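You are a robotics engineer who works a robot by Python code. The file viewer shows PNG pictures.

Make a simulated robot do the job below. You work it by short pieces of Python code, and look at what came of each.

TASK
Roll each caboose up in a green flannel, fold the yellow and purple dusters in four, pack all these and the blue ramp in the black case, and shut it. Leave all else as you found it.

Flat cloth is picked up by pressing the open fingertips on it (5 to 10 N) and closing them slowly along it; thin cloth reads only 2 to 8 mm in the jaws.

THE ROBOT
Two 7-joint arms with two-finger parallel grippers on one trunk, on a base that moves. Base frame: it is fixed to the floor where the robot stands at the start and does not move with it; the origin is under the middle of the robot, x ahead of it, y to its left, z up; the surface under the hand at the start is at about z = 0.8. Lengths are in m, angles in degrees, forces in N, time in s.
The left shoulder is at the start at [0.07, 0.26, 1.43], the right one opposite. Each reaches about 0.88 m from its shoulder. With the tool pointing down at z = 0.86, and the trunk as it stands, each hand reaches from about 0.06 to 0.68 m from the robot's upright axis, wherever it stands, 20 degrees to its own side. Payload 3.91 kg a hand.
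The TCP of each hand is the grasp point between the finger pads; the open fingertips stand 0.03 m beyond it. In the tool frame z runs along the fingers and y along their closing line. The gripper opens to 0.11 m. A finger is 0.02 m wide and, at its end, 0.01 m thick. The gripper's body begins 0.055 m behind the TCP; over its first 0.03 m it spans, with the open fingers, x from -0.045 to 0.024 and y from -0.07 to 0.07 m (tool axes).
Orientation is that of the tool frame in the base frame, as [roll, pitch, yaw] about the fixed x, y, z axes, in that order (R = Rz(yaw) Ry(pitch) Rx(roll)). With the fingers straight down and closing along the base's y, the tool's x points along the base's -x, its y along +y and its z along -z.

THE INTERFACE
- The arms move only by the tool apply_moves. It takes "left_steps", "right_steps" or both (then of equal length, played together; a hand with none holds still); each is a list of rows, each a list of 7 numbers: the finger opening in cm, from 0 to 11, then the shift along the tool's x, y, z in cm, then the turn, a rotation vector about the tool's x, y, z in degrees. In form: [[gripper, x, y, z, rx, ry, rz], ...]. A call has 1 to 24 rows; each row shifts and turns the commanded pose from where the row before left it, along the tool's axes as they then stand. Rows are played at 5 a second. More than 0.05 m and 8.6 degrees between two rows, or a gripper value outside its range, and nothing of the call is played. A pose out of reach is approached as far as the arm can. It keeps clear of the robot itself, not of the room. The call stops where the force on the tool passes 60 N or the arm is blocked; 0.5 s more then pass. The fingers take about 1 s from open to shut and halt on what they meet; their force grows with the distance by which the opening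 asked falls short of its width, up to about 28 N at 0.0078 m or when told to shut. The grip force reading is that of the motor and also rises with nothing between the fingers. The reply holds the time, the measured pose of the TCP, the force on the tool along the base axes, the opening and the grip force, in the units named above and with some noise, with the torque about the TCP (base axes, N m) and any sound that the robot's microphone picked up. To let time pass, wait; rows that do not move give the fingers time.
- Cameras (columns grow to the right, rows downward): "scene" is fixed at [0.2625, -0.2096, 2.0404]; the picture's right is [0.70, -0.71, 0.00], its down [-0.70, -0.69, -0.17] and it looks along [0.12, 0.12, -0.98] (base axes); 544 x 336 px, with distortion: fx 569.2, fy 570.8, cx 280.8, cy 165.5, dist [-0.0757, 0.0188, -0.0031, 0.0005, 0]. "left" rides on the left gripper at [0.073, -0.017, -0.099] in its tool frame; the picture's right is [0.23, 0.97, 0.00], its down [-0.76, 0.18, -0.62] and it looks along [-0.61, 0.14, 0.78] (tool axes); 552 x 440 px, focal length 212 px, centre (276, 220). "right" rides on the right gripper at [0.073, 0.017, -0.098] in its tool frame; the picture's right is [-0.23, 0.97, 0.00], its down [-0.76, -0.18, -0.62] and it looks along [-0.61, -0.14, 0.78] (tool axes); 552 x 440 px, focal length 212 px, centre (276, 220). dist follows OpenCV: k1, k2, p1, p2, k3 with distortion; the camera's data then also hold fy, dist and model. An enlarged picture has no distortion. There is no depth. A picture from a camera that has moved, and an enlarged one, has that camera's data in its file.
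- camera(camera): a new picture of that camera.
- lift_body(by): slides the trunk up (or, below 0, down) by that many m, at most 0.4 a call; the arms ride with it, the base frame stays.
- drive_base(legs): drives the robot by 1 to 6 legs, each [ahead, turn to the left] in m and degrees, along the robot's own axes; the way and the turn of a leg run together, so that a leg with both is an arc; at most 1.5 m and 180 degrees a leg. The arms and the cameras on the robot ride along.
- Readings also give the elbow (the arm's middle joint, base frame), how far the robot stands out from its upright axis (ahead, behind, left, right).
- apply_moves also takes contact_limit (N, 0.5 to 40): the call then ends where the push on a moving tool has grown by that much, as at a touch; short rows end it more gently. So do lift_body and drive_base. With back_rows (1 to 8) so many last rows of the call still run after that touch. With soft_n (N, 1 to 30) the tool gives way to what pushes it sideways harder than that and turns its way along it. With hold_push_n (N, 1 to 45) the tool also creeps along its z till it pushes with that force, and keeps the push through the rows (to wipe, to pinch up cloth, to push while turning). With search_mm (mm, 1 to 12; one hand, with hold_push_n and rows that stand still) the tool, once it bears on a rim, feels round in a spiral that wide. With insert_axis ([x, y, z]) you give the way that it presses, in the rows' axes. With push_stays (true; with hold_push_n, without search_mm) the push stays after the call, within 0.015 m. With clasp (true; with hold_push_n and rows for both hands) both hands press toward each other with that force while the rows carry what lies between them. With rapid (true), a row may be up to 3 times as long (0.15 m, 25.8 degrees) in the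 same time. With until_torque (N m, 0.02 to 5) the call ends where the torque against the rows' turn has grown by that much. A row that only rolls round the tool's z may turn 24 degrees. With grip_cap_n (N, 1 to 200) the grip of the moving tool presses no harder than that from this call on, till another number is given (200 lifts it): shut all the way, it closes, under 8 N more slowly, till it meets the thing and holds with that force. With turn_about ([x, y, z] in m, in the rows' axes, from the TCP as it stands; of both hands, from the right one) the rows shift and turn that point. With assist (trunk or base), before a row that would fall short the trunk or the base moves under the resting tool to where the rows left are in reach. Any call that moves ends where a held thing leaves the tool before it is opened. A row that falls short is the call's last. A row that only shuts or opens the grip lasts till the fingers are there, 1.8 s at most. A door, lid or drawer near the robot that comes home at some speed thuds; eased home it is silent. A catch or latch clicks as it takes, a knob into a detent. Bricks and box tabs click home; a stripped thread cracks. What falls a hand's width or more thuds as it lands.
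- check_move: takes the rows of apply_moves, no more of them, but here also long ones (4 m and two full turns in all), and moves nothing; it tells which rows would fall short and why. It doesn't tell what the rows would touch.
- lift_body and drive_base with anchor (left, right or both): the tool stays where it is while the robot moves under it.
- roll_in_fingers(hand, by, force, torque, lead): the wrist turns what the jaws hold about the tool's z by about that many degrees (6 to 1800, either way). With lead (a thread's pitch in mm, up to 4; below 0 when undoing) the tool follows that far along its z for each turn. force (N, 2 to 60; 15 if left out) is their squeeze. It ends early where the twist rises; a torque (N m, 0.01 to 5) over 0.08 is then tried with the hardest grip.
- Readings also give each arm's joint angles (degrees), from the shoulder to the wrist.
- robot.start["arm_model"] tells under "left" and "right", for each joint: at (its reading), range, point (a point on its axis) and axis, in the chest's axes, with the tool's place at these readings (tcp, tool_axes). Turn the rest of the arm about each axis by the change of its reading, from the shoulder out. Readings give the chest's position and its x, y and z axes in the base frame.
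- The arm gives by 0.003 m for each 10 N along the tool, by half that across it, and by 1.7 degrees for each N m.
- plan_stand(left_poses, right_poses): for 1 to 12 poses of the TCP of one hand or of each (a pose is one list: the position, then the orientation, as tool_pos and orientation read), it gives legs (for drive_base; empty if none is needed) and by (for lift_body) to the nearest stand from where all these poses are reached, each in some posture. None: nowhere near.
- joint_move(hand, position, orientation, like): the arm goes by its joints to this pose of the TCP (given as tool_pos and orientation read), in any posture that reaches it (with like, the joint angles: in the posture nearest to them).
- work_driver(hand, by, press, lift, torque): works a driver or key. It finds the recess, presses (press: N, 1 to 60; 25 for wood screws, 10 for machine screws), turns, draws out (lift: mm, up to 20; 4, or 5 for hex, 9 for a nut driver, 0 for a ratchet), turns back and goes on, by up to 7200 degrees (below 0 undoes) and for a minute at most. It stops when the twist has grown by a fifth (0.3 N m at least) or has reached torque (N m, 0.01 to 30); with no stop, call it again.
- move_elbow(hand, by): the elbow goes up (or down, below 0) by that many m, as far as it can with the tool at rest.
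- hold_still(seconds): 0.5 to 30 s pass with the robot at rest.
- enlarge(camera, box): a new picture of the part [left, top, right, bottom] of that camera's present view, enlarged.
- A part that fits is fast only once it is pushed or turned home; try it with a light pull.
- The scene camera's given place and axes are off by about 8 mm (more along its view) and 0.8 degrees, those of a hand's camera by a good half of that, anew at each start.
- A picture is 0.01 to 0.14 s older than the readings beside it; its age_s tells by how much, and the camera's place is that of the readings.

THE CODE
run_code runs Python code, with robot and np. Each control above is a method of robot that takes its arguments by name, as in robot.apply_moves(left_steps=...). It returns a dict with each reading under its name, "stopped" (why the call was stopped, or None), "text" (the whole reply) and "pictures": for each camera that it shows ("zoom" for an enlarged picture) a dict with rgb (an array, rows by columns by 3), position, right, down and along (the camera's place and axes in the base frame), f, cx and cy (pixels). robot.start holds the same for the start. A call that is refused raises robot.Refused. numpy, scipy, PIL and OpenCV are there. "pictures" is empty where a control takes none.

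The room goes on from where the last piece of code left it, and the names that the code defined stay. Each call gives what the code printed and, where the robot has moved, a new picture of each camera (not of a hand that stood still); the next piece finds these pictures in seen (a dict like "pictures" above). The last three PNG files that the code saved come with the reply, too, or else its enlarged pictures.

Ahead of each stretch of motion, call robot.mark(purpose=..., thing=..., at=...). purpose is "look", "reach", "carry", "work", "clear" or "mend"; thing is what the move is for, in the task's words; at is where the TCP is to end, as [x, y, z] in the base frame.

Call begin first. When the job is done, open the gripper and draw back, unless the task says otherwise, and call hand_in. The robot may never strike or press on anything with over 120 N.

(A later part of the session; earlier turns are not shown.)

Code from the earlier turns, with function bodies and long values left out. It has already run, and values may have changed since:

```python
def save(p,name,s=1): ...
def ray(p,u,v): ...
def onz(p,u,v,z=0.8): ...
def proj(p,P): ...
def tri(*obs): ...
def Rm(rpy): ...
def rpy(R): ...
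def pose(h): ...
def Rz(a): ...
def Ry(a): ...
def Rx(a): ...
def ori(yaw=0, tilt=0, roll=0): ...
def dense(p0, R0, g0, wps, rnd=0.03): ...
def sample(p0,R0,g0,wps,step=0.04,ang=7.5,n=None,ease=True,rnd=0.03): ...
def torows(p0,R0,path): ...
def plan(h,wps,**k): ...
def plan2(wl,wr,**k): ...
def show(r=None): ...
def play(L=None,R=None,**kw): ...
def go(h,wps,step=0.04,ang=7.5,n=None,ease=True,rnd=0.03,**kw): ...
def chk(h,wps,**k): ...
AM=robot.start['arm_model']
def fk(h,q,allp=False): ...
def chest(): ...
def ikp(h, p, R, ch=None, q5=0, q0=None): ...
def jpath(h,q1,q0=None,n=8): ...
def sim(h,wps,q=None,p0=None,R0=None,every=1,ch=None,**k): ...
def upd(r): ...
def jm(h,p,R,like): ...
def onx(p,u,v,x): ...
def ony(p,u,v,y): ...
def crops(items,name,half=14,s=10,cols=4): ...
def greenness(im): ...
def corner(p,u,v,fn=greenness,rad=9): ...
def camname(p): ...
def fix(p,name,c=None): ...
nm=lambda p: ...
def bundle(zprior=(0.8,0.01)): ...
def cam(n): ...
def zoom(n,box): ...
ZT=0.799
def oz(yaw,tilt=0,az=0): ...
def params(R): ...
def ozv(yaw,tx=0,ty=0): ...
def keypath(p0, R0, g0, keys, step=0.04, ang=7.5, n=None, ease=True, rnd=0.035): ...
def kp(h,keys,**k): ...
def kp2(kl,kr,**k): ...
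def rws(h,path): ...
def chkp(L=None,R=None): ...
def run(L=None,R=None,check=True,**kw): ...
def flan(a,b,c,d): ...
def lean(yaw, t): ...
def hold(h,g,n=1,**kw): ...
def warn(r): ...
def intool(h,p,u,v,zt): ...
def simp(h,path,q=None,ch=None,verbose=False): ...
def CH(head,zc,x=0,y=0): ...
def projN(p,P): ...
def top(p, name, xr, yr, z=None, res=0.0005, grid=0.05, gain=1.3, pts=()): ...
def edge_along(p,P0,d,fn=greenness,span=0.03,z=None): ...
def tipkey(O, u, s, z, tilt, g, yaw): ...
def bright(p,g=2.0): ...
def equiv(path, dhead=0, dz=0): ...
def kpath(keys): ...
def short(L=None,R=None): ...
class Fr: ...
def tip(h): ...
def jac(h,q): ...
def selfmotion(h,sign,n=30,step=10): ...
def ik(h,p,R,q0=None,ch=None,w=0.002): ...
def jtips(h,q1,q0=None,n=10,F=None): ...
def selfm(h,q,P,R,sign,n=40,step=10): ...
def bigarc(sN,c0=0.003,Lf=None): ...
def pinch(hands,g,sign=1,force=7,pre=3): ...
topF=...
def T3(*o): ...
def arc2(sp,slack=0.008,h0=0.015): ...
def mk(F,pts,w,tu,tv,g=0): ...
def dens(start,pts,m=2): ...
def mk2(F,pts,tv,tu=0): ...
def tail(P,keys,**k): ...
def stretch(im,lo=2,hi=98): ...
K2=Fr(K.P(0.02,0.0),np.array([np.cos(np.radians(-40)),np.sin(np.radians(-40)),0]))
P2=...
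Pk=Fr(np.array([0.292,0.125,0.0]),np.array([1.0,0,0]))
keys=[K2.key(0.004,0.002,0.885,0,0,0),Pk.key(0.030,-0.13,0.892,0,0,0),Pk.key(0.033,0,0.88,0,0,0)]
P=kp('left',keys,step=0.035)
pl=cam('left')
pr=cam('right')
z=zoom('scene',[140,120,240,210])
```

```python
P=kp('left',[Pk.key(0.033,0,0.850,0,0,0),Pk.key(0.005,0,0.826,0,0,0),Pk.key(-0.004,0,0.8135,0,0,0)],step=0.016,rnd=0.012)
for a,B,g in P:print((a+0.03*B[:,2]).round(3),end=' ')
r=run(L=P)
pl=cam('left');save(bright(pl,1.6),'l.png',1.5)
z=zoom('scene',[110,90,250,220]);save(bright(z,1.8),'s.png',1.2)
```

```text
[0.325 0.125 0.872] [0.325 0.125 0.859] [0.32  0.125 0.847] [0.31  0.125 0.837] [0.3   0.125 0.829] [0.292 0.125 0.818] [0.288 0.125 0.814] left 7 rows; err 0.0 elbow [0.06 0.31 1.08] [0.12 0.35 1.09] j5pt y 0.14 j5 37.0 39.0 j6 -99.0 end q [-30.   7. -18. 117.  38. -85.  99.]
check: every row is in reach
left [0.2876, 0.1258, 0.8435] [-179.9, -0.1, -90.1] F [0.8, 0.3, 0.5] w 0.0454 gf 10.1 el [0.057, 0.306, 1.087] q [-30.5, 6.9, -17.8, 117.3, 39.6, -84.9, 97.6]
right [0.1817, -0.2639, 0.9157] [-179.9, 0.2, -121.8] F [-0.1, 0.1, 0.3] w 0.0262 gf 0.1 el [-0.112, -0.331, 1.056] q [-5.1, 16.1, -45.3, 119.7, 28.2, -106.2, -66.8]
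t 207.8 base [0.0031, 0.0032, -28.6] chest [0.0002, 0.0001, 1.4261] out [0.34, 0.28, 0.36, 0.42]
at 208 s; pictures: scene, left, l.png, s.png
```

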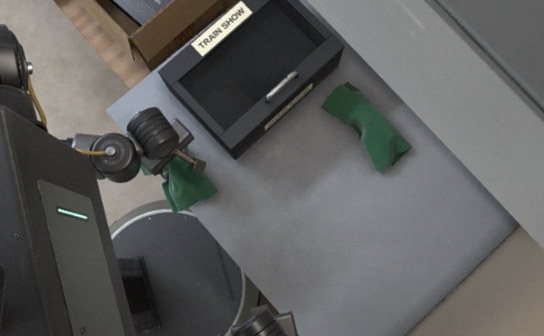

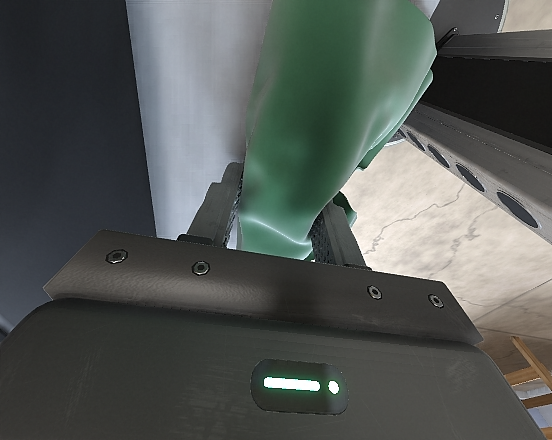

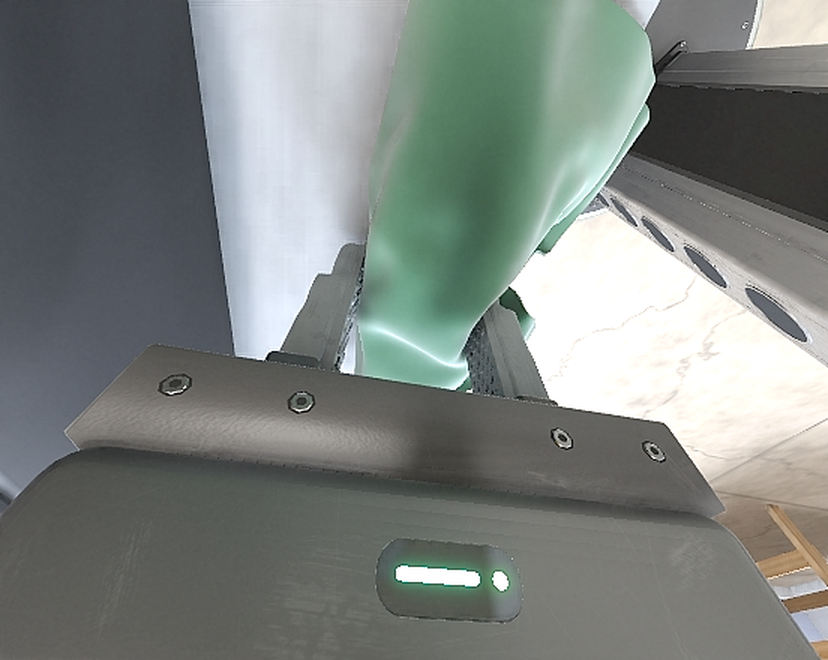

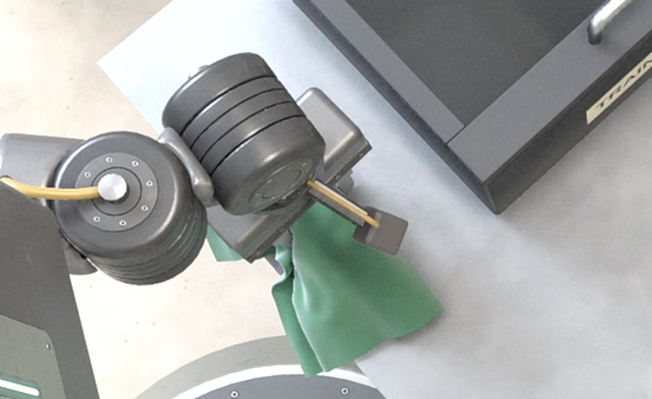

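```python
pl=cam('left');pr=cam('right');ps=cam('scene')
ims=[top(p,None,(-0.9,0.7),(-0.7,1.1),z=0.0,res=0.003,grid=0.2,gain=1.0) for p in(pl,pr)]
save(np.hstack(ims),'a.png')
def T(x,y,z,yaw,tx=0,ty=0,g=0):
    R=ozv(yaw,tx,ty);return (np.array([x,y,z])-0.03*R[:,2],yaw,tx,ty,g)
for yy in(0.125,):
    keys=[T(0.27,yy,0.87,80),T(0.24,yy,0.875,0),T(0.17,yy,0.86,-85),T(0.145,yy,0.80,-93),T(0.145,yy,0.764,-93),T(0.19,yy,0.769,-93),T(0.204,yy,0.817,-93),T(0.30,yy,0.817,-93)]
    P=kp('left',keys,rnd=0.01)
    simp('left',P,verbose=True);chkp(P)
```

```text
1 [0.281 0.126 0.864] [-30.  14. -24. 122.  38. -88. 105.] 0.0 el [0.08 0.34 1.09] j5pt [0.21 0.15 1.06]
2 [0.271 0.125 0.894] [-30.  22. -31. 129.  31. -93. 113.] 0.0 el [0.11 0.38 1.1 ] j5pt [0.21 0.17 1.08]
3 [0.268 0.125 0.899] [-30.  23. -31. 129.  30. -93. 109.] 0.0 el [0.11 0.38 1.11] j5pt [0.21 0.17 1.08]
4 [0.264 0.125 0.9  ] [-30.  23. -32. 130.  28. -93. 103.] 0.0 el [0.11 0.39 1.11] j5pt [0.2  0.17 1.09]
5 [0.262 0.125 0.901] [-30.  24. -32. 130.  27. -93.  98.] 0.0 el [0.11 0.39 1.11] j5pt [0.2  0.17 1.09]
6 [0.259 0.125 0.902] [-31.  24. -33. 131.  26. -93.  92.] 0.0 el [0.11 0.39 1.11] j5pt [0.2  0.18 1.09]
7 [0.256 0.125 0.902] [-31.  24. -33. 131.  25. -93.  86.] 0.0 el [0.11 0.39 1.11] j5pt [0.2  0.18 1.09]
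8 [0.253 0.125 0.903] [-31.  25. -33. 131.  25. -92.  80.] 0.0 el [0.11 0.4  1.11] j5pt [0.2  0.18 1.09]
9 [0.25  0.125 0.903] [-31.  25. -34. 131.  24. -92.  74.] 0.0 el [0.11 0.4  1.11] j5pt [0.2  0.18 1.09]
10 [0.248 0.125 0.904] [-31.  26. -34. 131.  23. -92.  68.] 0.0 el [0.12 0.4  1.11] j5pt [0.2  0.18 1.09]
11 [0.245 0.125 0.904] [-31.  26. -35. 131.  22. -92.  62.] 0.0 el [0.12 0.4  1.12] j5pt [0.19 0.18 1.09]
12 [0.241 0.125 0.904] [-31.  27. -35. 132.  21. -92.  57.] 0.0 el [0.12 0.41 1.12] j5pt [0.19 0.19 1.09]
13 [0.237 0.125 0.904] [-31.  27. -36. 132.  19. -91.  52.] 0.0 el [0.12 0.41 1.12] j5pt [0.19 0.19 1.09]
14 [0.233 0.125 0.903] [-31.  28. -37. 132.  18. -91.  47.] 0.0 el [0.12 0.41 1.12] j5pt [0.19 0.19 1.09]
15 [0.227 0.125 0.902] [-31.  29. -39. 132.  16. -90.  43.] 0.0 el [0.13 0.42 1.12] j5pt [0.19 0.19 1.09]
16 [0.221 0.125 0.901] [-31.  30. -40. 132.  14. -90.  39.] 0.0 el [0.13 0.42 1.12] j5pt [0.19 0.19 1.09]
17 [0.214 0.125 0.9  ] [-30.  31. -42. 131.  11. -89.  36.] 0.0 el [0.14 0.42 1.13] j5pt [0.18 0.2  1.09]
18 [0.208 0.125 0.898] [-30.  32. -43. 131.   9. -88.  33.] 0.0 el [0.14 0.43 1.13] j5pt [0.18 0.2  1.09]
19 [0.202 0.125 0.897] [-29.  33. -45. 131.   6. -88.  30.] 0.0 el [0.15 0.43 1.13] j5pt [0.18 0.2  1.09]
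20 [0.196 0.125 0.896] [-28.  34. -47. 131.   3. -88.  28.] 0.0 el [0.16 0.43 1.13] j5pt [0.18 0.2  1.09]
21 [0.19  0.125 0.894] [-27.  35. -49. 131.  -0. -87.  26.] 0.0 el [0.17 0.43 1.13] j5pt [0.19 0.2  1.09]
22 [0.184 0.125 0.893] [-25.  36. -51. 130.  -4. -87.  24.] 0.0 el [0.18 0.43 1.13] j5pt [0.19 0.2  1.09]
23 [0.178 0.125 0.892] [-24.  37. -53. 130.  -7. -87.  22.] 0.0 el [0.19 0.43 1.13] j5pt [0.19 0.2  1.09]
24 [0.171 0.125 0.888] [-22.  38. -56. 129. -11. -87.  21.] 0.0 el [0.2  0.43 1.13] j5pt [0.19 0.2  1.08]
25 [0.159 0.125 0.863] [-10.  40. -71. 124. -16. -83.  31.] 0.0 el [0.25 0.41 1.12] j5pt [0.2  0.19 1.06]
26 [0.145 0.125 0.826] [  3.  39. -92. 117.  -6. -78.  33.] 0.0 el [0.3  0.38 1.11] j5pt [0.19 0.19 1.03]
27 [0.157 0.125 0.795] [  3.  38. -90. 110.  -8. -72.  33.] 0.0 el [0.3  0.37 1.11] j5pt [0.2  0.18 1.01]
28 [0.192 0.125 0.807] [ -2.  40. -75. 112. -27. -72.  39.] 0.0 el [0.29 0.39 1.12] j5pt [0.24 0.18 1.02]
29 [0.205 0.125 0.844] [-21.  32. -39. 119. -55. -78.  37.] 0.0 el [0.19 0.4  1.11] j5pt [0.25 0.18 1.05]
30 [0.243 0.125 0.847] [ -7.  33. -44. 117. -84. -72.  70.] 0.0001 el [0.26 0.37 1.1 ] j5pt [0.31 0.15 1.06]
31 [0.282 0.125 0.847] [ -2.  36. -44. 116. -84. -67.  70.] 0.0 el [0.29 0.37 1.11] j5pt [0.35 0.15 1.07]
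32 [0.3   0.125 0.847] [ -1.  36. -43. 114. -84. -65.  68.] 0.0 el [0.3  0.37 1.11] j5pt [0.37 0.15 1.07]
left 32 rows; err 0.0001 elbow [0.08 0.34 1.09] [0.3  0.43 1.13] j5pt y 0.15 j5 -84.0 38.0 j6 -93.0 end q [ -1.  36. -43. 114. -84. -65.  68.]
check: every row is in reach
at 208 s; pictures: scene, a.png
```

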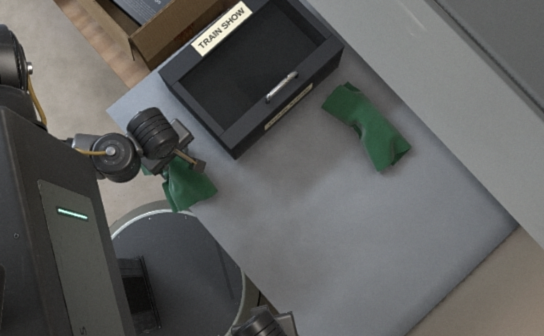

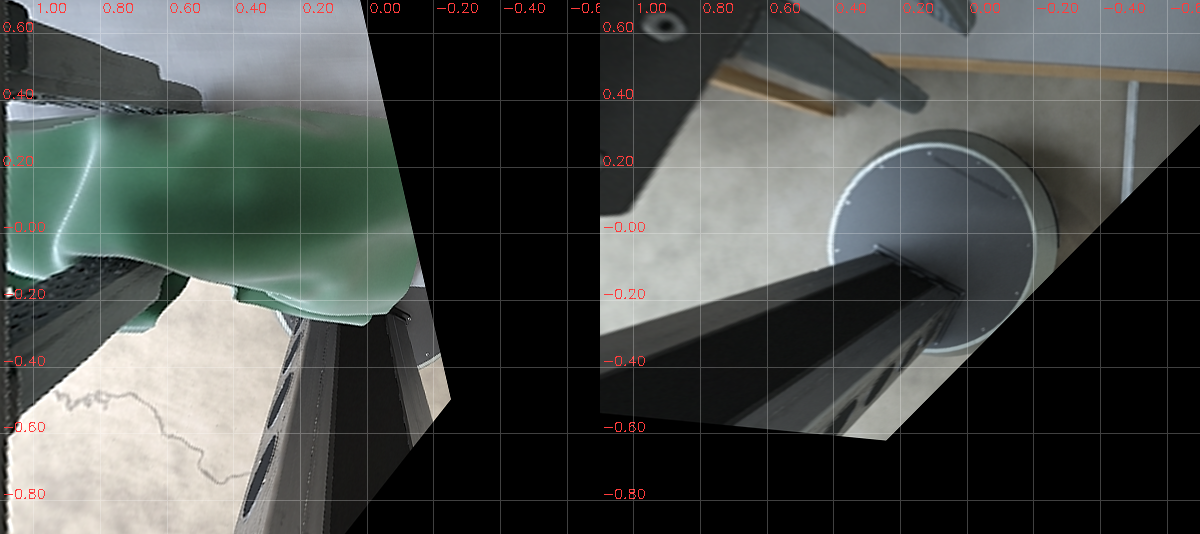

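```python
robot.mark(purpose='mend',thing='caboose in green flannel',at=[0.12,0.215,0.86])
r=play(L=[[0,0,0,-1.0,0,0,0],[0,0,0,-0.8,0,0,0]])
r=upd(robot.drive_base(legs=[[-0.19,0]]));show(r)
pl=cam('left');pr=cam('right');save(bright(pl,1.4),'l.png',2);save(bright(pr,1.6),'r.png',2)
```

```text
left [0.1174, 0.2172, 0.8613] [-179.9, -0.1, -90.1] F [0.3, 0.6, -1.1] w 0.0454 gf 10.4 el [-0.089, 0.427, 1.089] q [-29.5, 13.0, -23.6, 120.9, 40.6, -88.4, 104.5]
right [0.011, -0.1717, 0.9162] [-179.8, 0.2, -121.8] F [-0.1, 0.4, 0.3] w 0.0262 gf 0.1 el [-0.281, -0.239, 1.056] q [-5.1, 16.1, -45.3, 119.7, 28.2, -106.2, -66.8]
t 216.1 base [-0.1688, 0.093, -28.4] chest [-0.171, 0.0925, 1.426] out [0.34, 0.28, 0.4, 0.42]
at 216 s; pictures: scene, right, left, l.png, r.png
```

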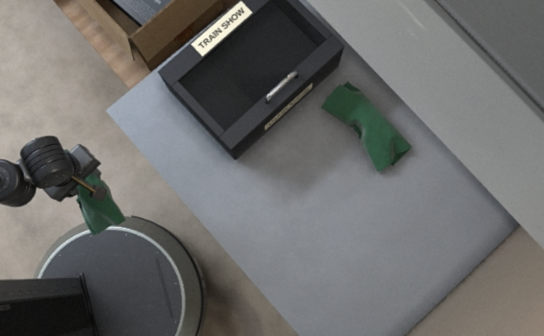

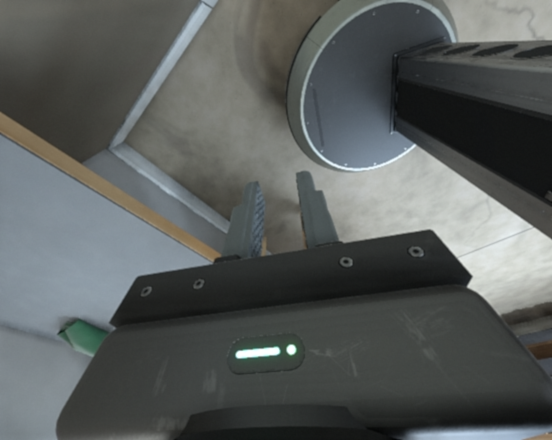

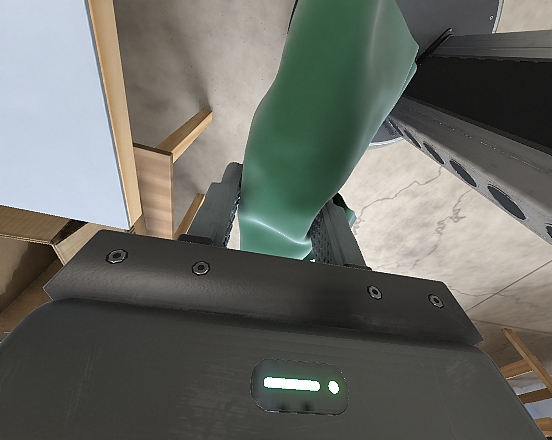

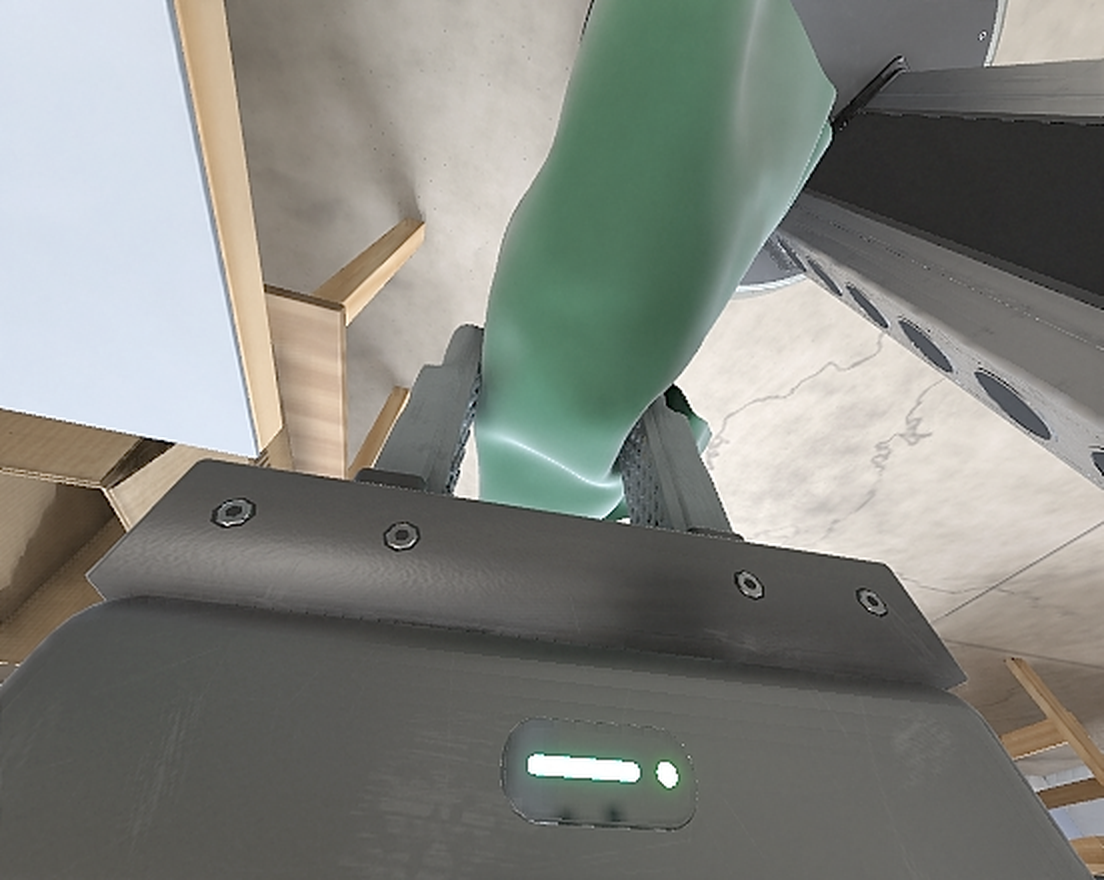

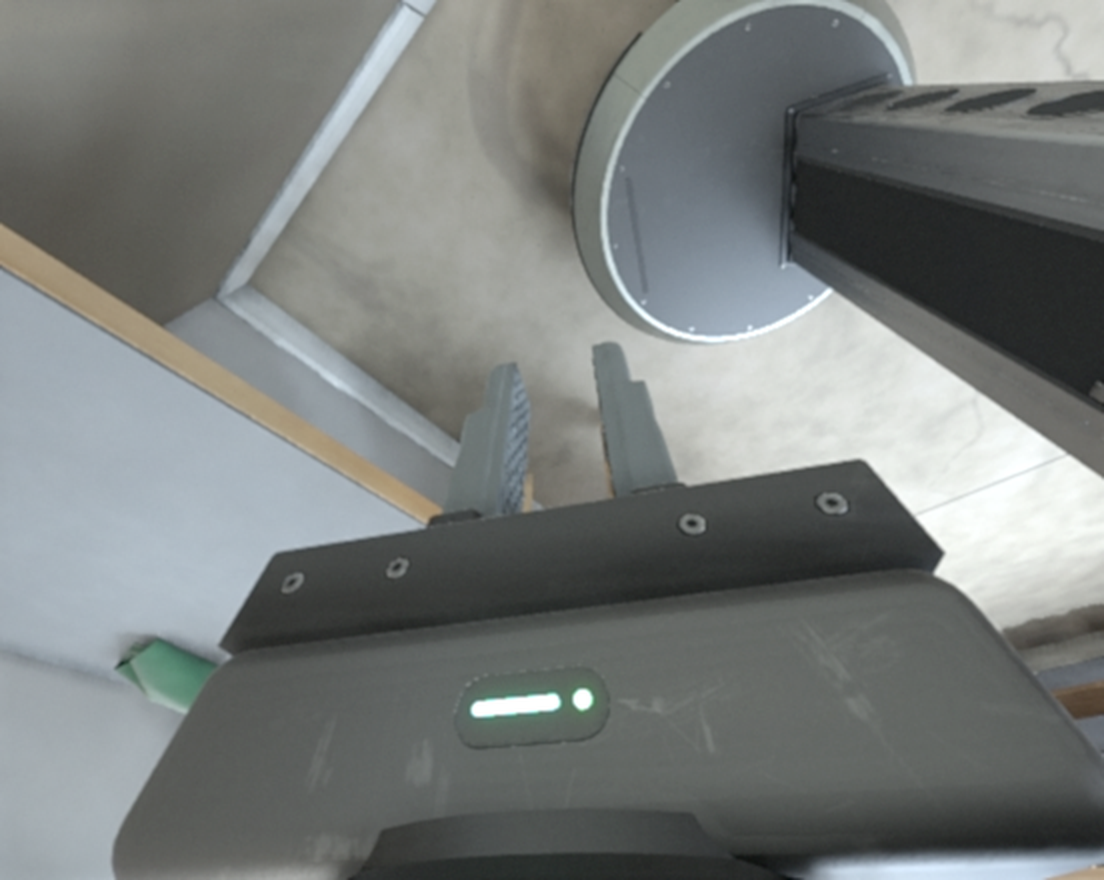

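```python
A1=onz(pl,174/2,10/2,ZT);A2=onz(pl,258/2,452/2,ZT);print(A1,A2)
print('bottom edge',onx(pl,228/2,10/2,A1[0]),onx(pl,280/2,425/2,A2[0]))
ps=cam('scene');print(onz(ps,107,110,ZT),onz(ps,298,334,ZT))
B1=onz(pr,2/2,270/2,ZT);B2=onz(pr,425/2,528/2,ZT);print(B1,B2, onx(pr,2/2,226/2,B1[0]))
z=zoom('scene',[40,140,160,260]);save(bright(z,1.8),'s.png',1.5)
```

```text
[0.239  0.1518 0.799 ] [0.248  0.3129 0.799 ]
bottom edge [0.239  0.1487 0.7736] [0.248  0.3125 0.7772]
[0.2529 0.3161 0.799 ] [ 0.2105 -0.3281  0.799 ]
[ 0.2064 -0.3788  0.799 ] [ 0.2242 -0.1098  0.799 ] [ 0.2064 -0.3995  0.7725]
at 216 s; pictures: s.png
```

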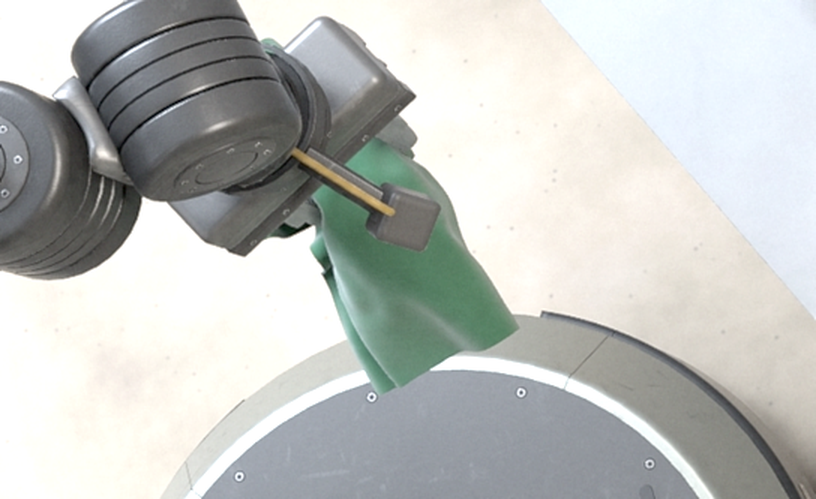

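```python
E=Fr(np.array([0.2385,0.125,0.0]),np.array([np.cos(np.radians(-3.6)),np.sin(np.radians(-3.6)),0]))
k1=E.key(-0.112,0.0,0.80,0,0,0,dyaw=-90);print(k1)
p,R=pose('left');y0=params(R)[0];print(y0)
mid=(np.array([0.10,0.165,0.85]),0.0,0,0,0)
P=keypath(p,R,0,[mid,k1],ang=16,rnd=0.03)
simp('left',P,verbose=True);chkp(P)
```

```text
(array([0.1267, 0.132 , 0.83  ]), np.float64(-93.6), np.float64(0.0), np.float64(0.0), 0)
89.90008726650689
1 [0.116 0.212 0.86 ] [-29.  13. -24. 121.  38. -88.  99.] 0.0 el [-0.09  0.43  1.09] j5pt [0.04 0.24 1.05]
2 [0.113 0.203 0.858] [-29.  14. -25. 120.  33. -88.  90.] 0.0 el [-0.09  0.43  1.09] j5pt [0.04 0.24 1.05]
3 [0.11  0.195 0.856] [-28.  14. -26. 120.  27. -88.  81.] 0.0 el [-0.08  0.43  1.09] j5pt [0.04 0.23 1.05]
4 [0.107 0.186 0.854] [-28.  14. -26. 119.  22. -88.  72.] 0.0 el [-0.08  0.43  1.09] j5pt [0.04 0.23 1.05]
5 [0.106 0.178 0.852] [-27.  14. -26. 118.  16. -88.  62.] 0.0 el [-0.08  0.42  1.08] j5pt [0.05 0.23 1.04]
6 [0.105 0.17  0.85 ] [-26.  13. -26. 117.  11. -88.  51.] 0.0 el [-0.07  0.42  1.08] j5pt [0.05 0.23 1.04]
7 [0.106 0.163 0.847] [-26.  12. -24. 116.   5. -88.  41.] 0.0 el [-0.07  0.41  1.08] j5pt [0.06 0.22 1.04]
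8 [0.108 0.157 0.844] [-25.  11. -23. 115.  -1. -88.  30.] 0.0 el [-0.07  0.41  1.08] j5pt [0.06 0.22 1.04]
9 [0.112 0.151 0.841] [-24.  10. -21. 114.  -7. -88.  18.] 0.0 el [-0.07  0.4   1.07] j5pt [0.07 0.22 1.03]
10 [0.116 0.145 0.838] [-23.   9. -19. 113. -14. -88.   7.] 0.0 el [-0.07  0.39  1.07] j5pt [0.08 0.21 1.03]
11 [0.12  0.14  0.835] [-22.   8. -17. 111. -20. -88.  -4.] 0.0 el [-0.06  0.38  1.07] j5pt [0.09 0.21 1.03]
12 [0.125 0.134 0.831] [-21.   7. -16. 110. -27. -88. -14.] 0.0 el [-0.06  0.37  1.06] j5pt [0.1  0.21 1.02]
13 [0.127 0.132 0.83 ] [-20.   7. -15. 109. -30. -88. -19.] 0.0 el [-0.06  0.37  1.06] j5pt [0.11 0.21 1.02]
left 13 rows; err 0.0 elbow [-0.09  0.37  1.06] [-0.06  0.43  1.09] j5pt y 0.21 j5 -30.0 38.0 j6 -88.0 end q [-20.   7. -15. 109. -30. -88. -19.]
check: every row is in reach
at 216 s; pictures: scene
```

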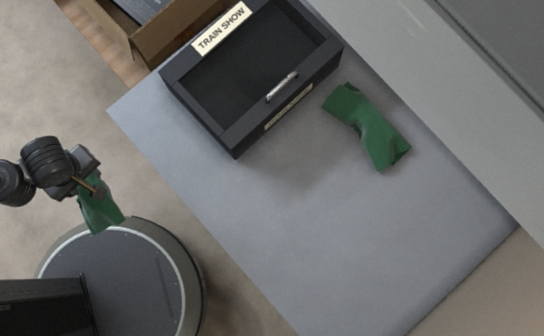

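```python
robot.mark(purpose='mend',thing='caboose in green flannel',at=k1[0].tolist())
r=run(L=P,check=False,rapid=True)
z=zoom('scene',[70,130,210,270]);save(bright(z,1.7),'s.png',1.3)
pl=cam('left');save(bright(pl,1.4),'l.png',2)
```

```text
left [0.1278, 0.1313, 0.8293] [180.0, -0.1, 86.3] F [0.3, 0.2, -0.4] w 0.0454 gf 9.7 el [-0.055, 0.371, 1.063] q [-20.2, 7.4, -16.1, 109.2, -27.4, -87.6, -20.3]
right [0.0123, -0.1725, 0.9157] [-179.9, 0.2, -121.8] F [-0.4, 0.4, 0.6] w 0.0262 gf 0.1 el [-0.281, -0.239, 1.056] q [-5.1, 16.2, -45.3, 119.7, 28.2, -106.2, -66.8]
t 219.3 base [-0.1685, 0.0929, -28.4] chest [-0.1692, 0.0914, 1.426] out [0.34, 0.28, 0.36, 0.42]
at 219 s; pictures: scene, left, s.png, l.png
```

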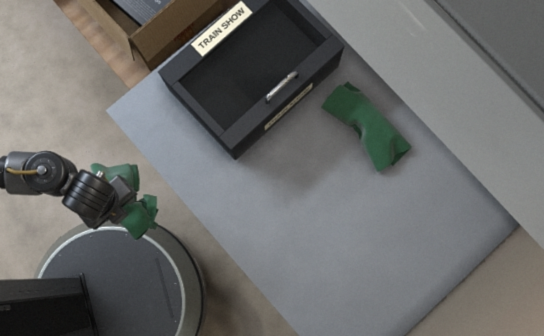

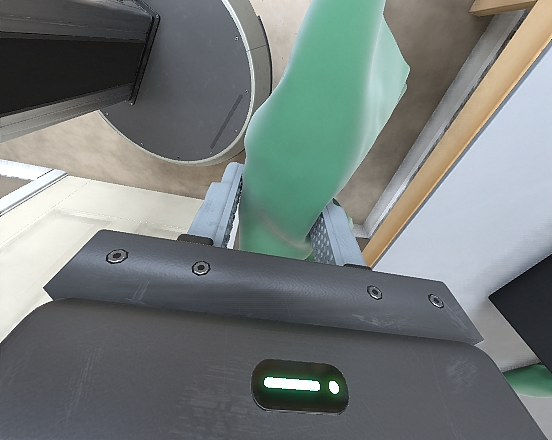

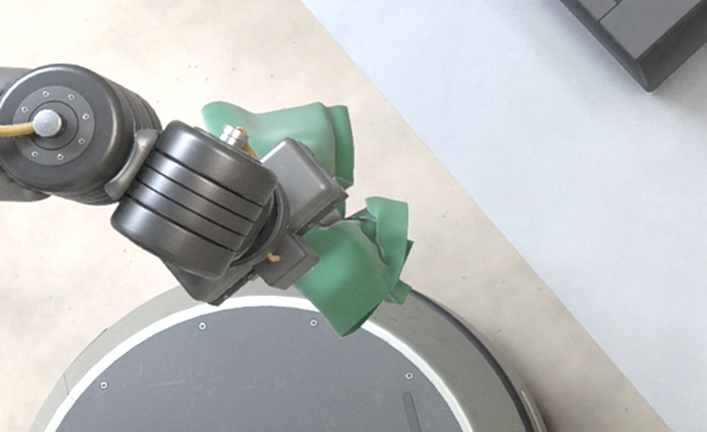

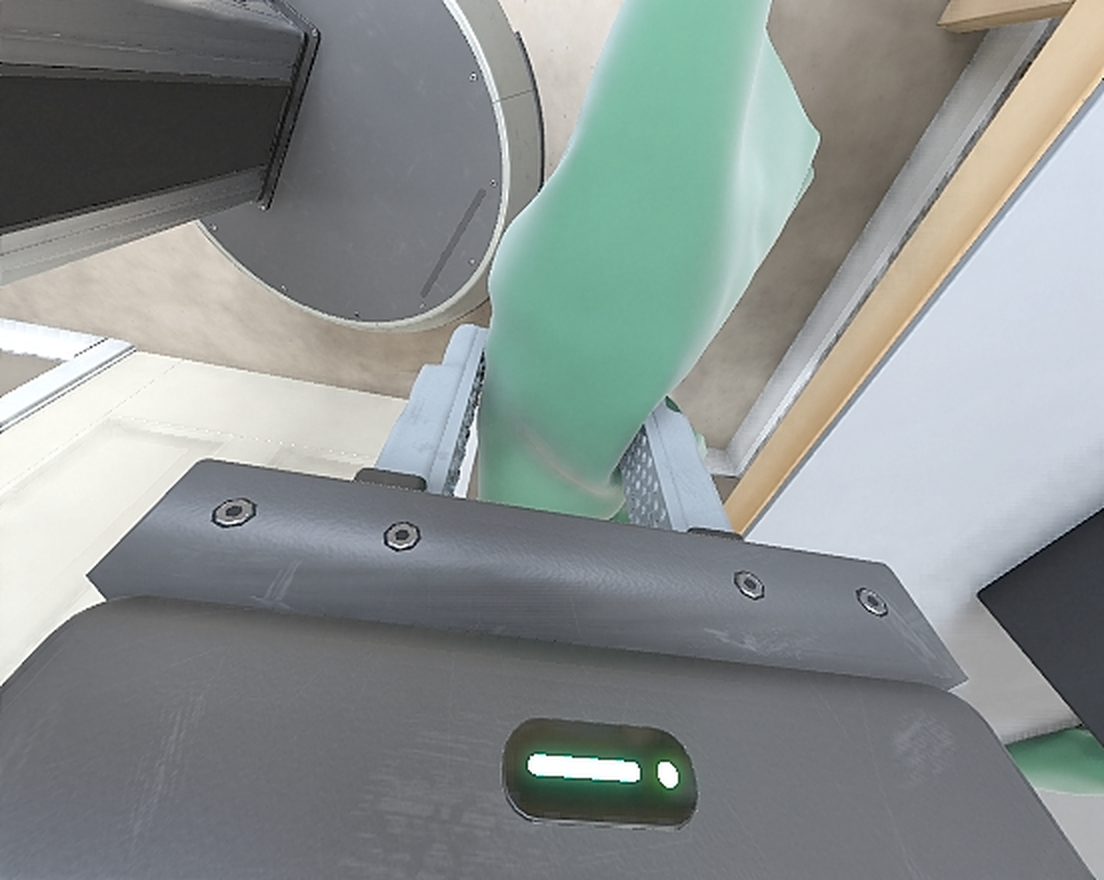

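```python
z=zoom('scene',[80,155,170,245]);save(bright(z,1.6),'s.png',2.2)
a=topF(z,E,(-0.17,0.03),(-0.13,0.13),0.80,res=0.0004,gain=1.5);save(a,'a.png')
pr=cam('right');save(bright(pr,1.6),'r.png',1.5)
```

```text
at 219 s; pictures: s.png, a.png, r.png
```

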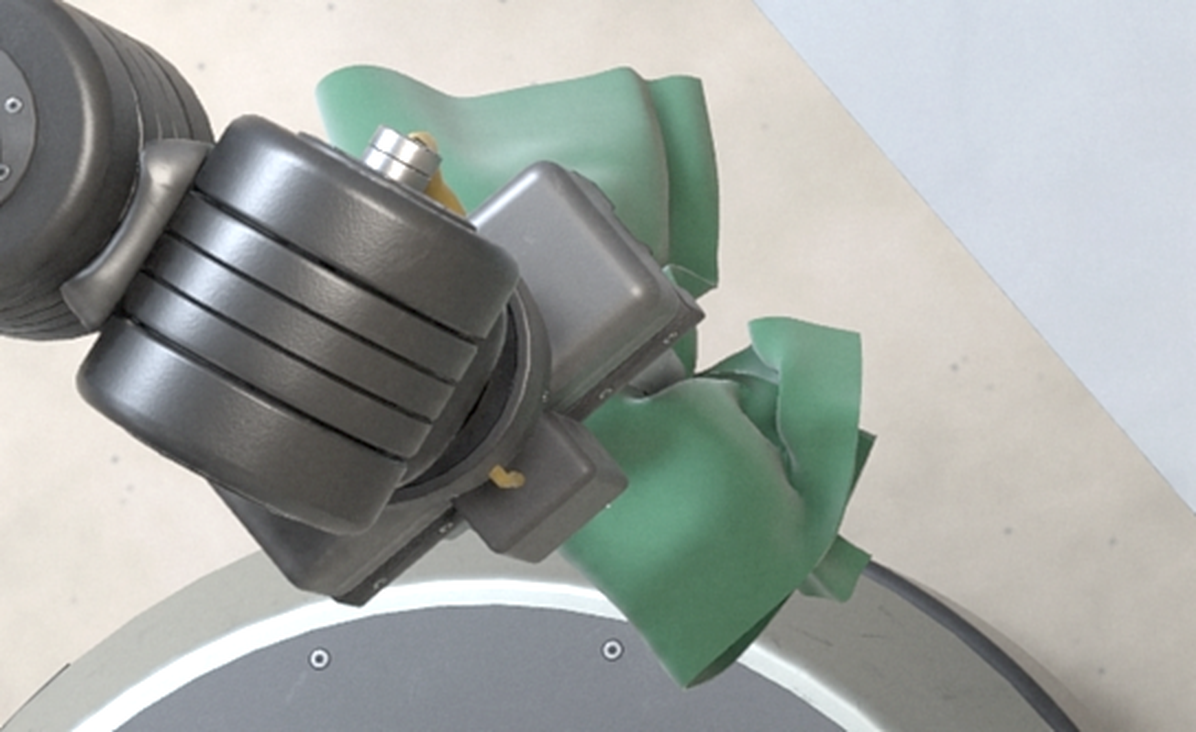

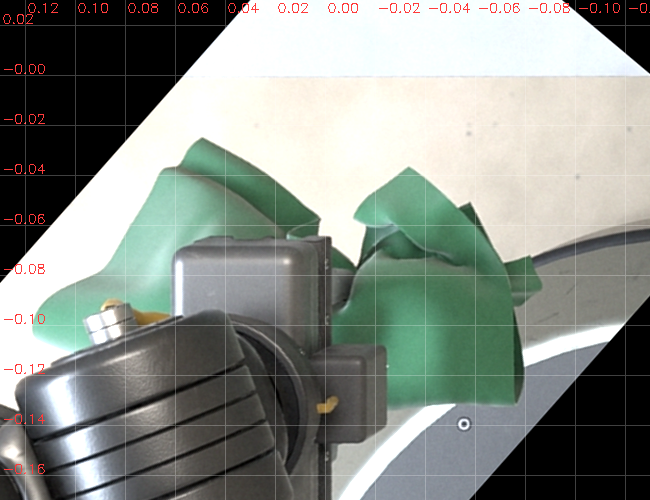

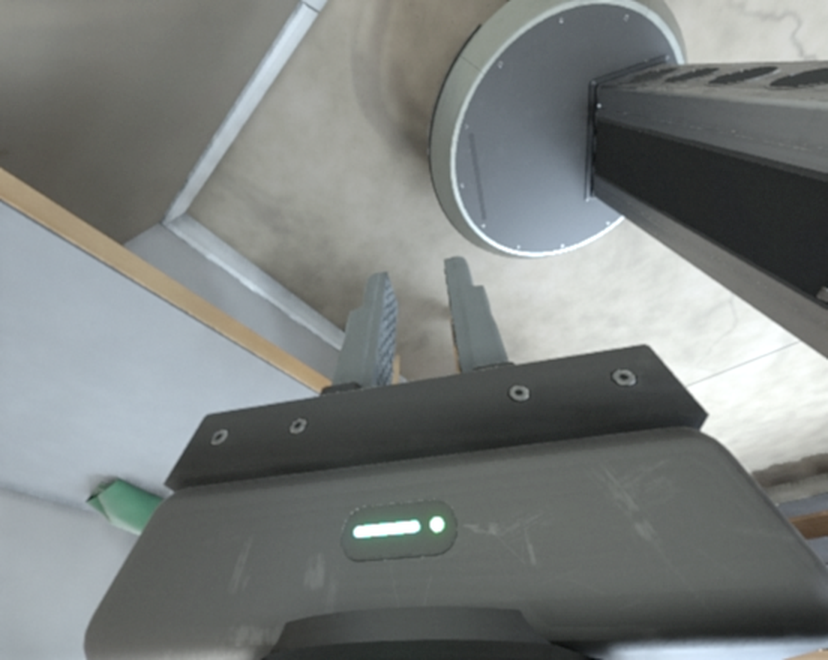

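```python
kk=lambda s,z:E.key(s,0.0,z,0,0,0,dyaw=-90)
P=kp('left',[kk(-0.108,0.750),kk(-0.056,0.748),kk(-0.048,0.776),kk(-0.041,0.80),kk(-0.039,0.8185)],step=0.018,rnd=0.015)
for a,B,g in P:print(E.loc(a+0.03*B[:,2])[[0,2]].round(3),end=' ')
robot.mark(purpose='work',thing='caboose in green flannel',at=kk(0.062,0.818)[0].tolist())
r=run(L=P)
z=zoom('scene',[95,130,195,230]);save(bright(z,1.5),'s.png',1.5)
pl=cam('left');save(bright(pl,1.3),'l.png',1.5)
```

```text
[-0.11  0.79] [-0.109  0.774] [-0.107  0.758] [-0.094  0.75 ] [-0.077  0.749] [-0.061  0.75 ] [-0.052  0.763] [-0.047  0.779] [-0.043  0.795] [-0.04   0.811] [-0.039  0.818] left 11 rows; err 0.0 elbow [-0.05  0.3   1.05] [-0.01  0.38  1.06] j5pt y 0.2 j5 -34.0 -23.0 j6 -94.0 end q [-14.  -2.   1. 107. -34. -94. -32.]
check: every row is in reach
left [0.1992, 0.1282, 0.8488] [-179.9, -0.1, 86.5] F [0.2, 0.3, -0.8] w 0.0454 gf 10.0 el [-0.046, 0.3, 1.052] q [-13.8, -2.9, 1.7, 107.1, -36.8, -94.1, -30.8]
right [0.0124, -0.1724, 0.9158] [-179.9, 0.2, -121.8] F [-0.4, 0.4, 0.4] w 0.0262 gf 0.1 el [-0.281, -0.239, 1.056] q [-5.1, 16.1, -45.3, 119.7, 28.2, -106.2, -66.8]
t 222.1 base [-0.1685, 0.0929, -28.4] chest [-0.1692, 0.0915, 1.426] out [0.37, 0.28, 0.32, 0.42]
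at 222 s; pictures: scene, left, s.png, l.png
```

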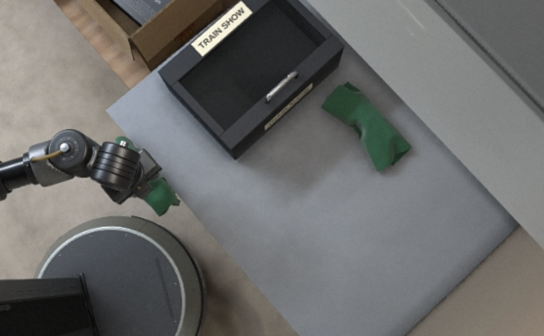

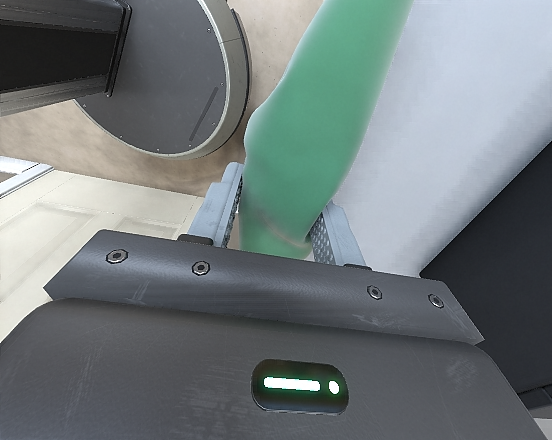

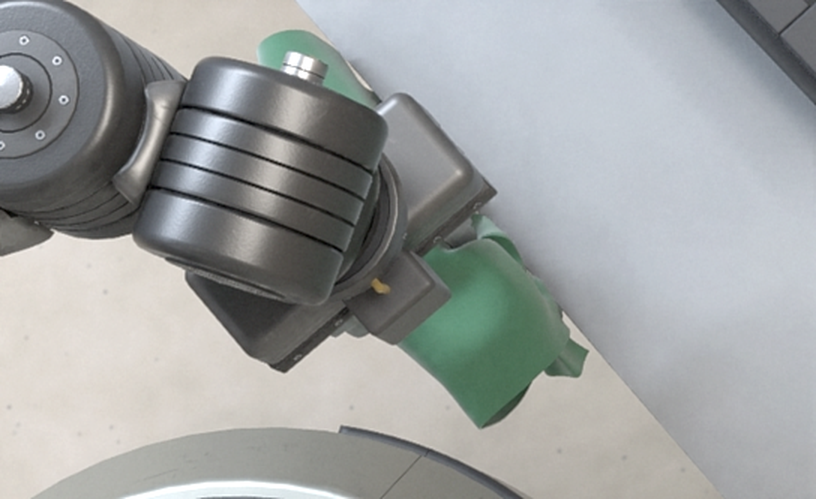

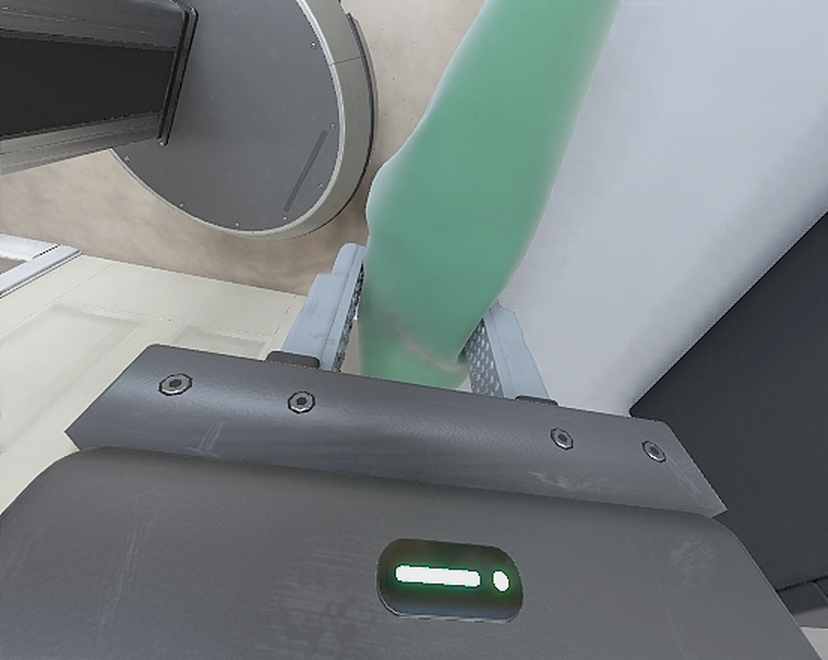

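```python
P=kp('left',[kk(-0.030,0.8215),kk(0.0,0.821),kk(0.062,0.8195)],step=0.014,rnd=0.008)
r=run(L=P,contact_limit=5)
z=zoom('scene',[115,100,225,210]);save(bright(z,1.5),'s.png',1.5)
pl=cam('left');save(bright(pl,1.3),'l.png',1.5)
```

```text
left 9 rows; err 0.0 elbow [-0.04  0.26  1.05] [0.04 0.29 1.05] j5pt y 0.18 j5 -37.0 -36.0 j6 -95.0 end q [ -0.  -3.  10.  95. -36. -95. -38.]
check: every row is in reach
left [0.3009, 0.1202, 0.8491] [-179.9, 0.0, 86.5] F [0.1, 0.5, 0.3] w 0.0454 gf 10.1 el [0.036, 0.26, 1.048] q [0.0, -2.9, 9.4, 94.4, -35.9, -94.9, -38.7]
right [0.0124, -0.1724, 0.9157] [-179.9, 0.2, -121.8] F [-0.3, 0.3, 0.5] w 0.0262 gf 0.0 el [-0.281, -0.239, 1.056] q [-5.1, 16.1, -45.3, 119.7, 28.2, -106.2, -66.8]
t 226.5 base [-0.1685, 0.0929, -28.4] chest [-0.169, 0.0914, 1.426] out [0.46, 0.28, 0.34, 0.42]
at 227 s; pictures: scene, left, s.png, l.png
```

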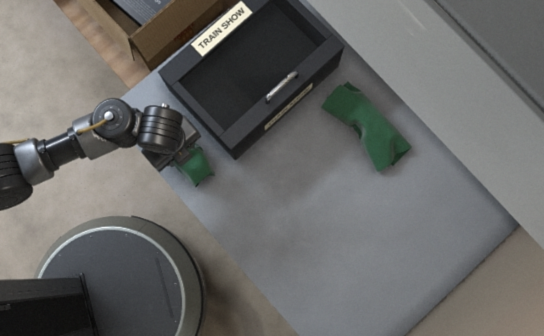

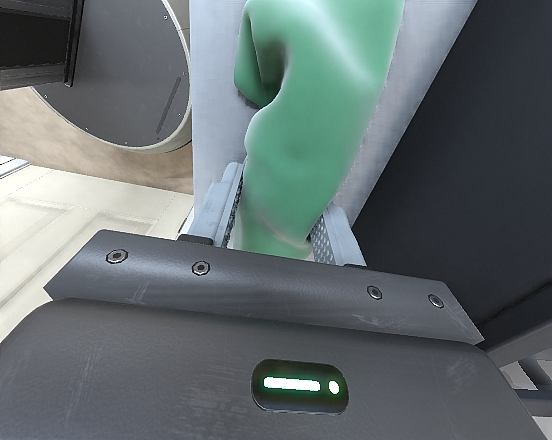

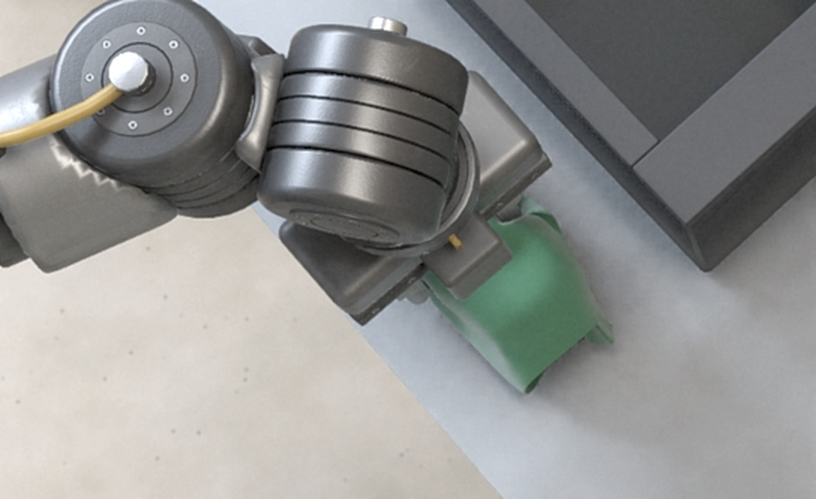

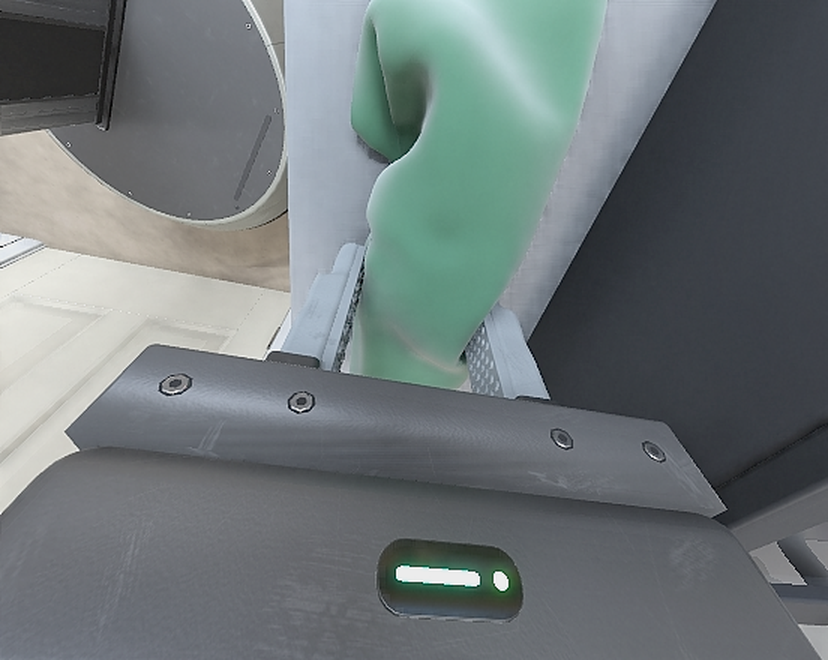

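```python
r=play(L=[[0,0,0,0.15,0,0,0]]*4,contact_limit=4);show(r);print(tip('left'))
robot.mark(purpose='clear',thing='caboose in green flannel',at=[0.29,0.12,0.94])
r=play(L=[[4.9,0,0,0,0,0,0],[5.3,0,0,0,0,0,0],[5.9,0,0,0,0,0,0],[6.4,0,0,0,0,0,0]],grip_cap_n=200);show(r)
p,R=pose('left')
P=[(p+[0,0,0.008],R,6.4),(p+[0,0,0.025],R,6.4),(p+[0,0,0.05],R,6.4),(p+[-0.003,0,0.075],R,6.4),(p+[-0.005,0,0.09],R,6.4)]
r=run(L=P)
z=zoom('scene',[105,80,235,210]);save(bright(z,1.5),'s.png',1.5)
pl=cam('left');save(bright(pl,1.3),'l.png',2)
```

```text
left [0.3011, 0.1203, 0.8449] [180.0, 0.0, 86.5] F [0.5, 0.7, 3.8] w 0.0451 gf 9.7 el [0.038, 0.264, 1.048] q [0.0, -2.2, 8.6, 93.5, -35.7, -93.9, -38.1]
right [0.0121, -0.1725, 0.9158] [-179.8, 0.2, -121.8] F [-0.5, 0.3, 0.5] w 0.0262 gf 0.1 el [-0.281, -0.239, 1.056] q [-5.1, 16.1, -45.3, 119.7, 28.2, -106.1, -66.8]
t 227.7 base [-0.1685, 0.0929, -28.4] chest [-0.1696, 0.0914, 1.4261] out [0.46, 0.28, 0.34, 0.42]
[0.3011 0.1203 0.8149]
left [0.3006, 0.1209, 0.8436] [180.0, -0.1, 86.5] F [0.6, 0.2, 0.6] w 0.0641 gf 0.1 el [0.038, 0.265, 1.048] q [-0.2, -2.1, 8.4, 93.5, -35.7, -93.6, -37.9]
right [0.0124, -0.1725, 0.9158] [-179.9, 0.2, -121.8] F [-0.4, 0.4, 0.4] w 0.0262 gf 0.0 el [-0.281, -0.239, 1.056] q [-5.1, 16.1, -45.3, 119.7, 28.2, -106.2, -66.8]
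t 228.8 base [-0.1685, 0.0929, -28.4] chest [-0.1691, 0.0914, 1.426] out [0.46, 0.28, 0.34, 0.42]
left 5 rows; err 0.0 elbow [0.02 0.24 1.05] [0.03 0.26 1.05] j5pt y 0.17 j5 -36.0 -20.0 j6 -110.0 end q [  -0.   -7.    9.  111.  -20. -110.  -55.]
check: every row is in reach
left [0.2955, 0.1216, 0.934] [179.9, 0.1, 86.5] F [0.4, 0.4, 0.1] w 0.0641 gf 0.2 el [0.024, 0.249, 1.048] q [-0.9, -4.9, 5.5, 111.2, -14.0, -110.2, -57.7]
right [0.0123, -0.1725, 0.9158] [-179.9, 0.2, -121.8] F [-0.5, 0.4, 0.5] w 0.0262 gf 0.1 el [-0.281, -0.24, 1.056] q [-5.0, 16.2, -45.3, 119.8, 28.2, -106.2, -66.8]
t 230.9 base [-0.1685, 0.0929, -28.4] chest [-0.1693, 0.0914, 1.4257] out [0.46, 0.28, 0.33, 0.42]
at 231 s; pictures: scene, left, s.png, l.png
```

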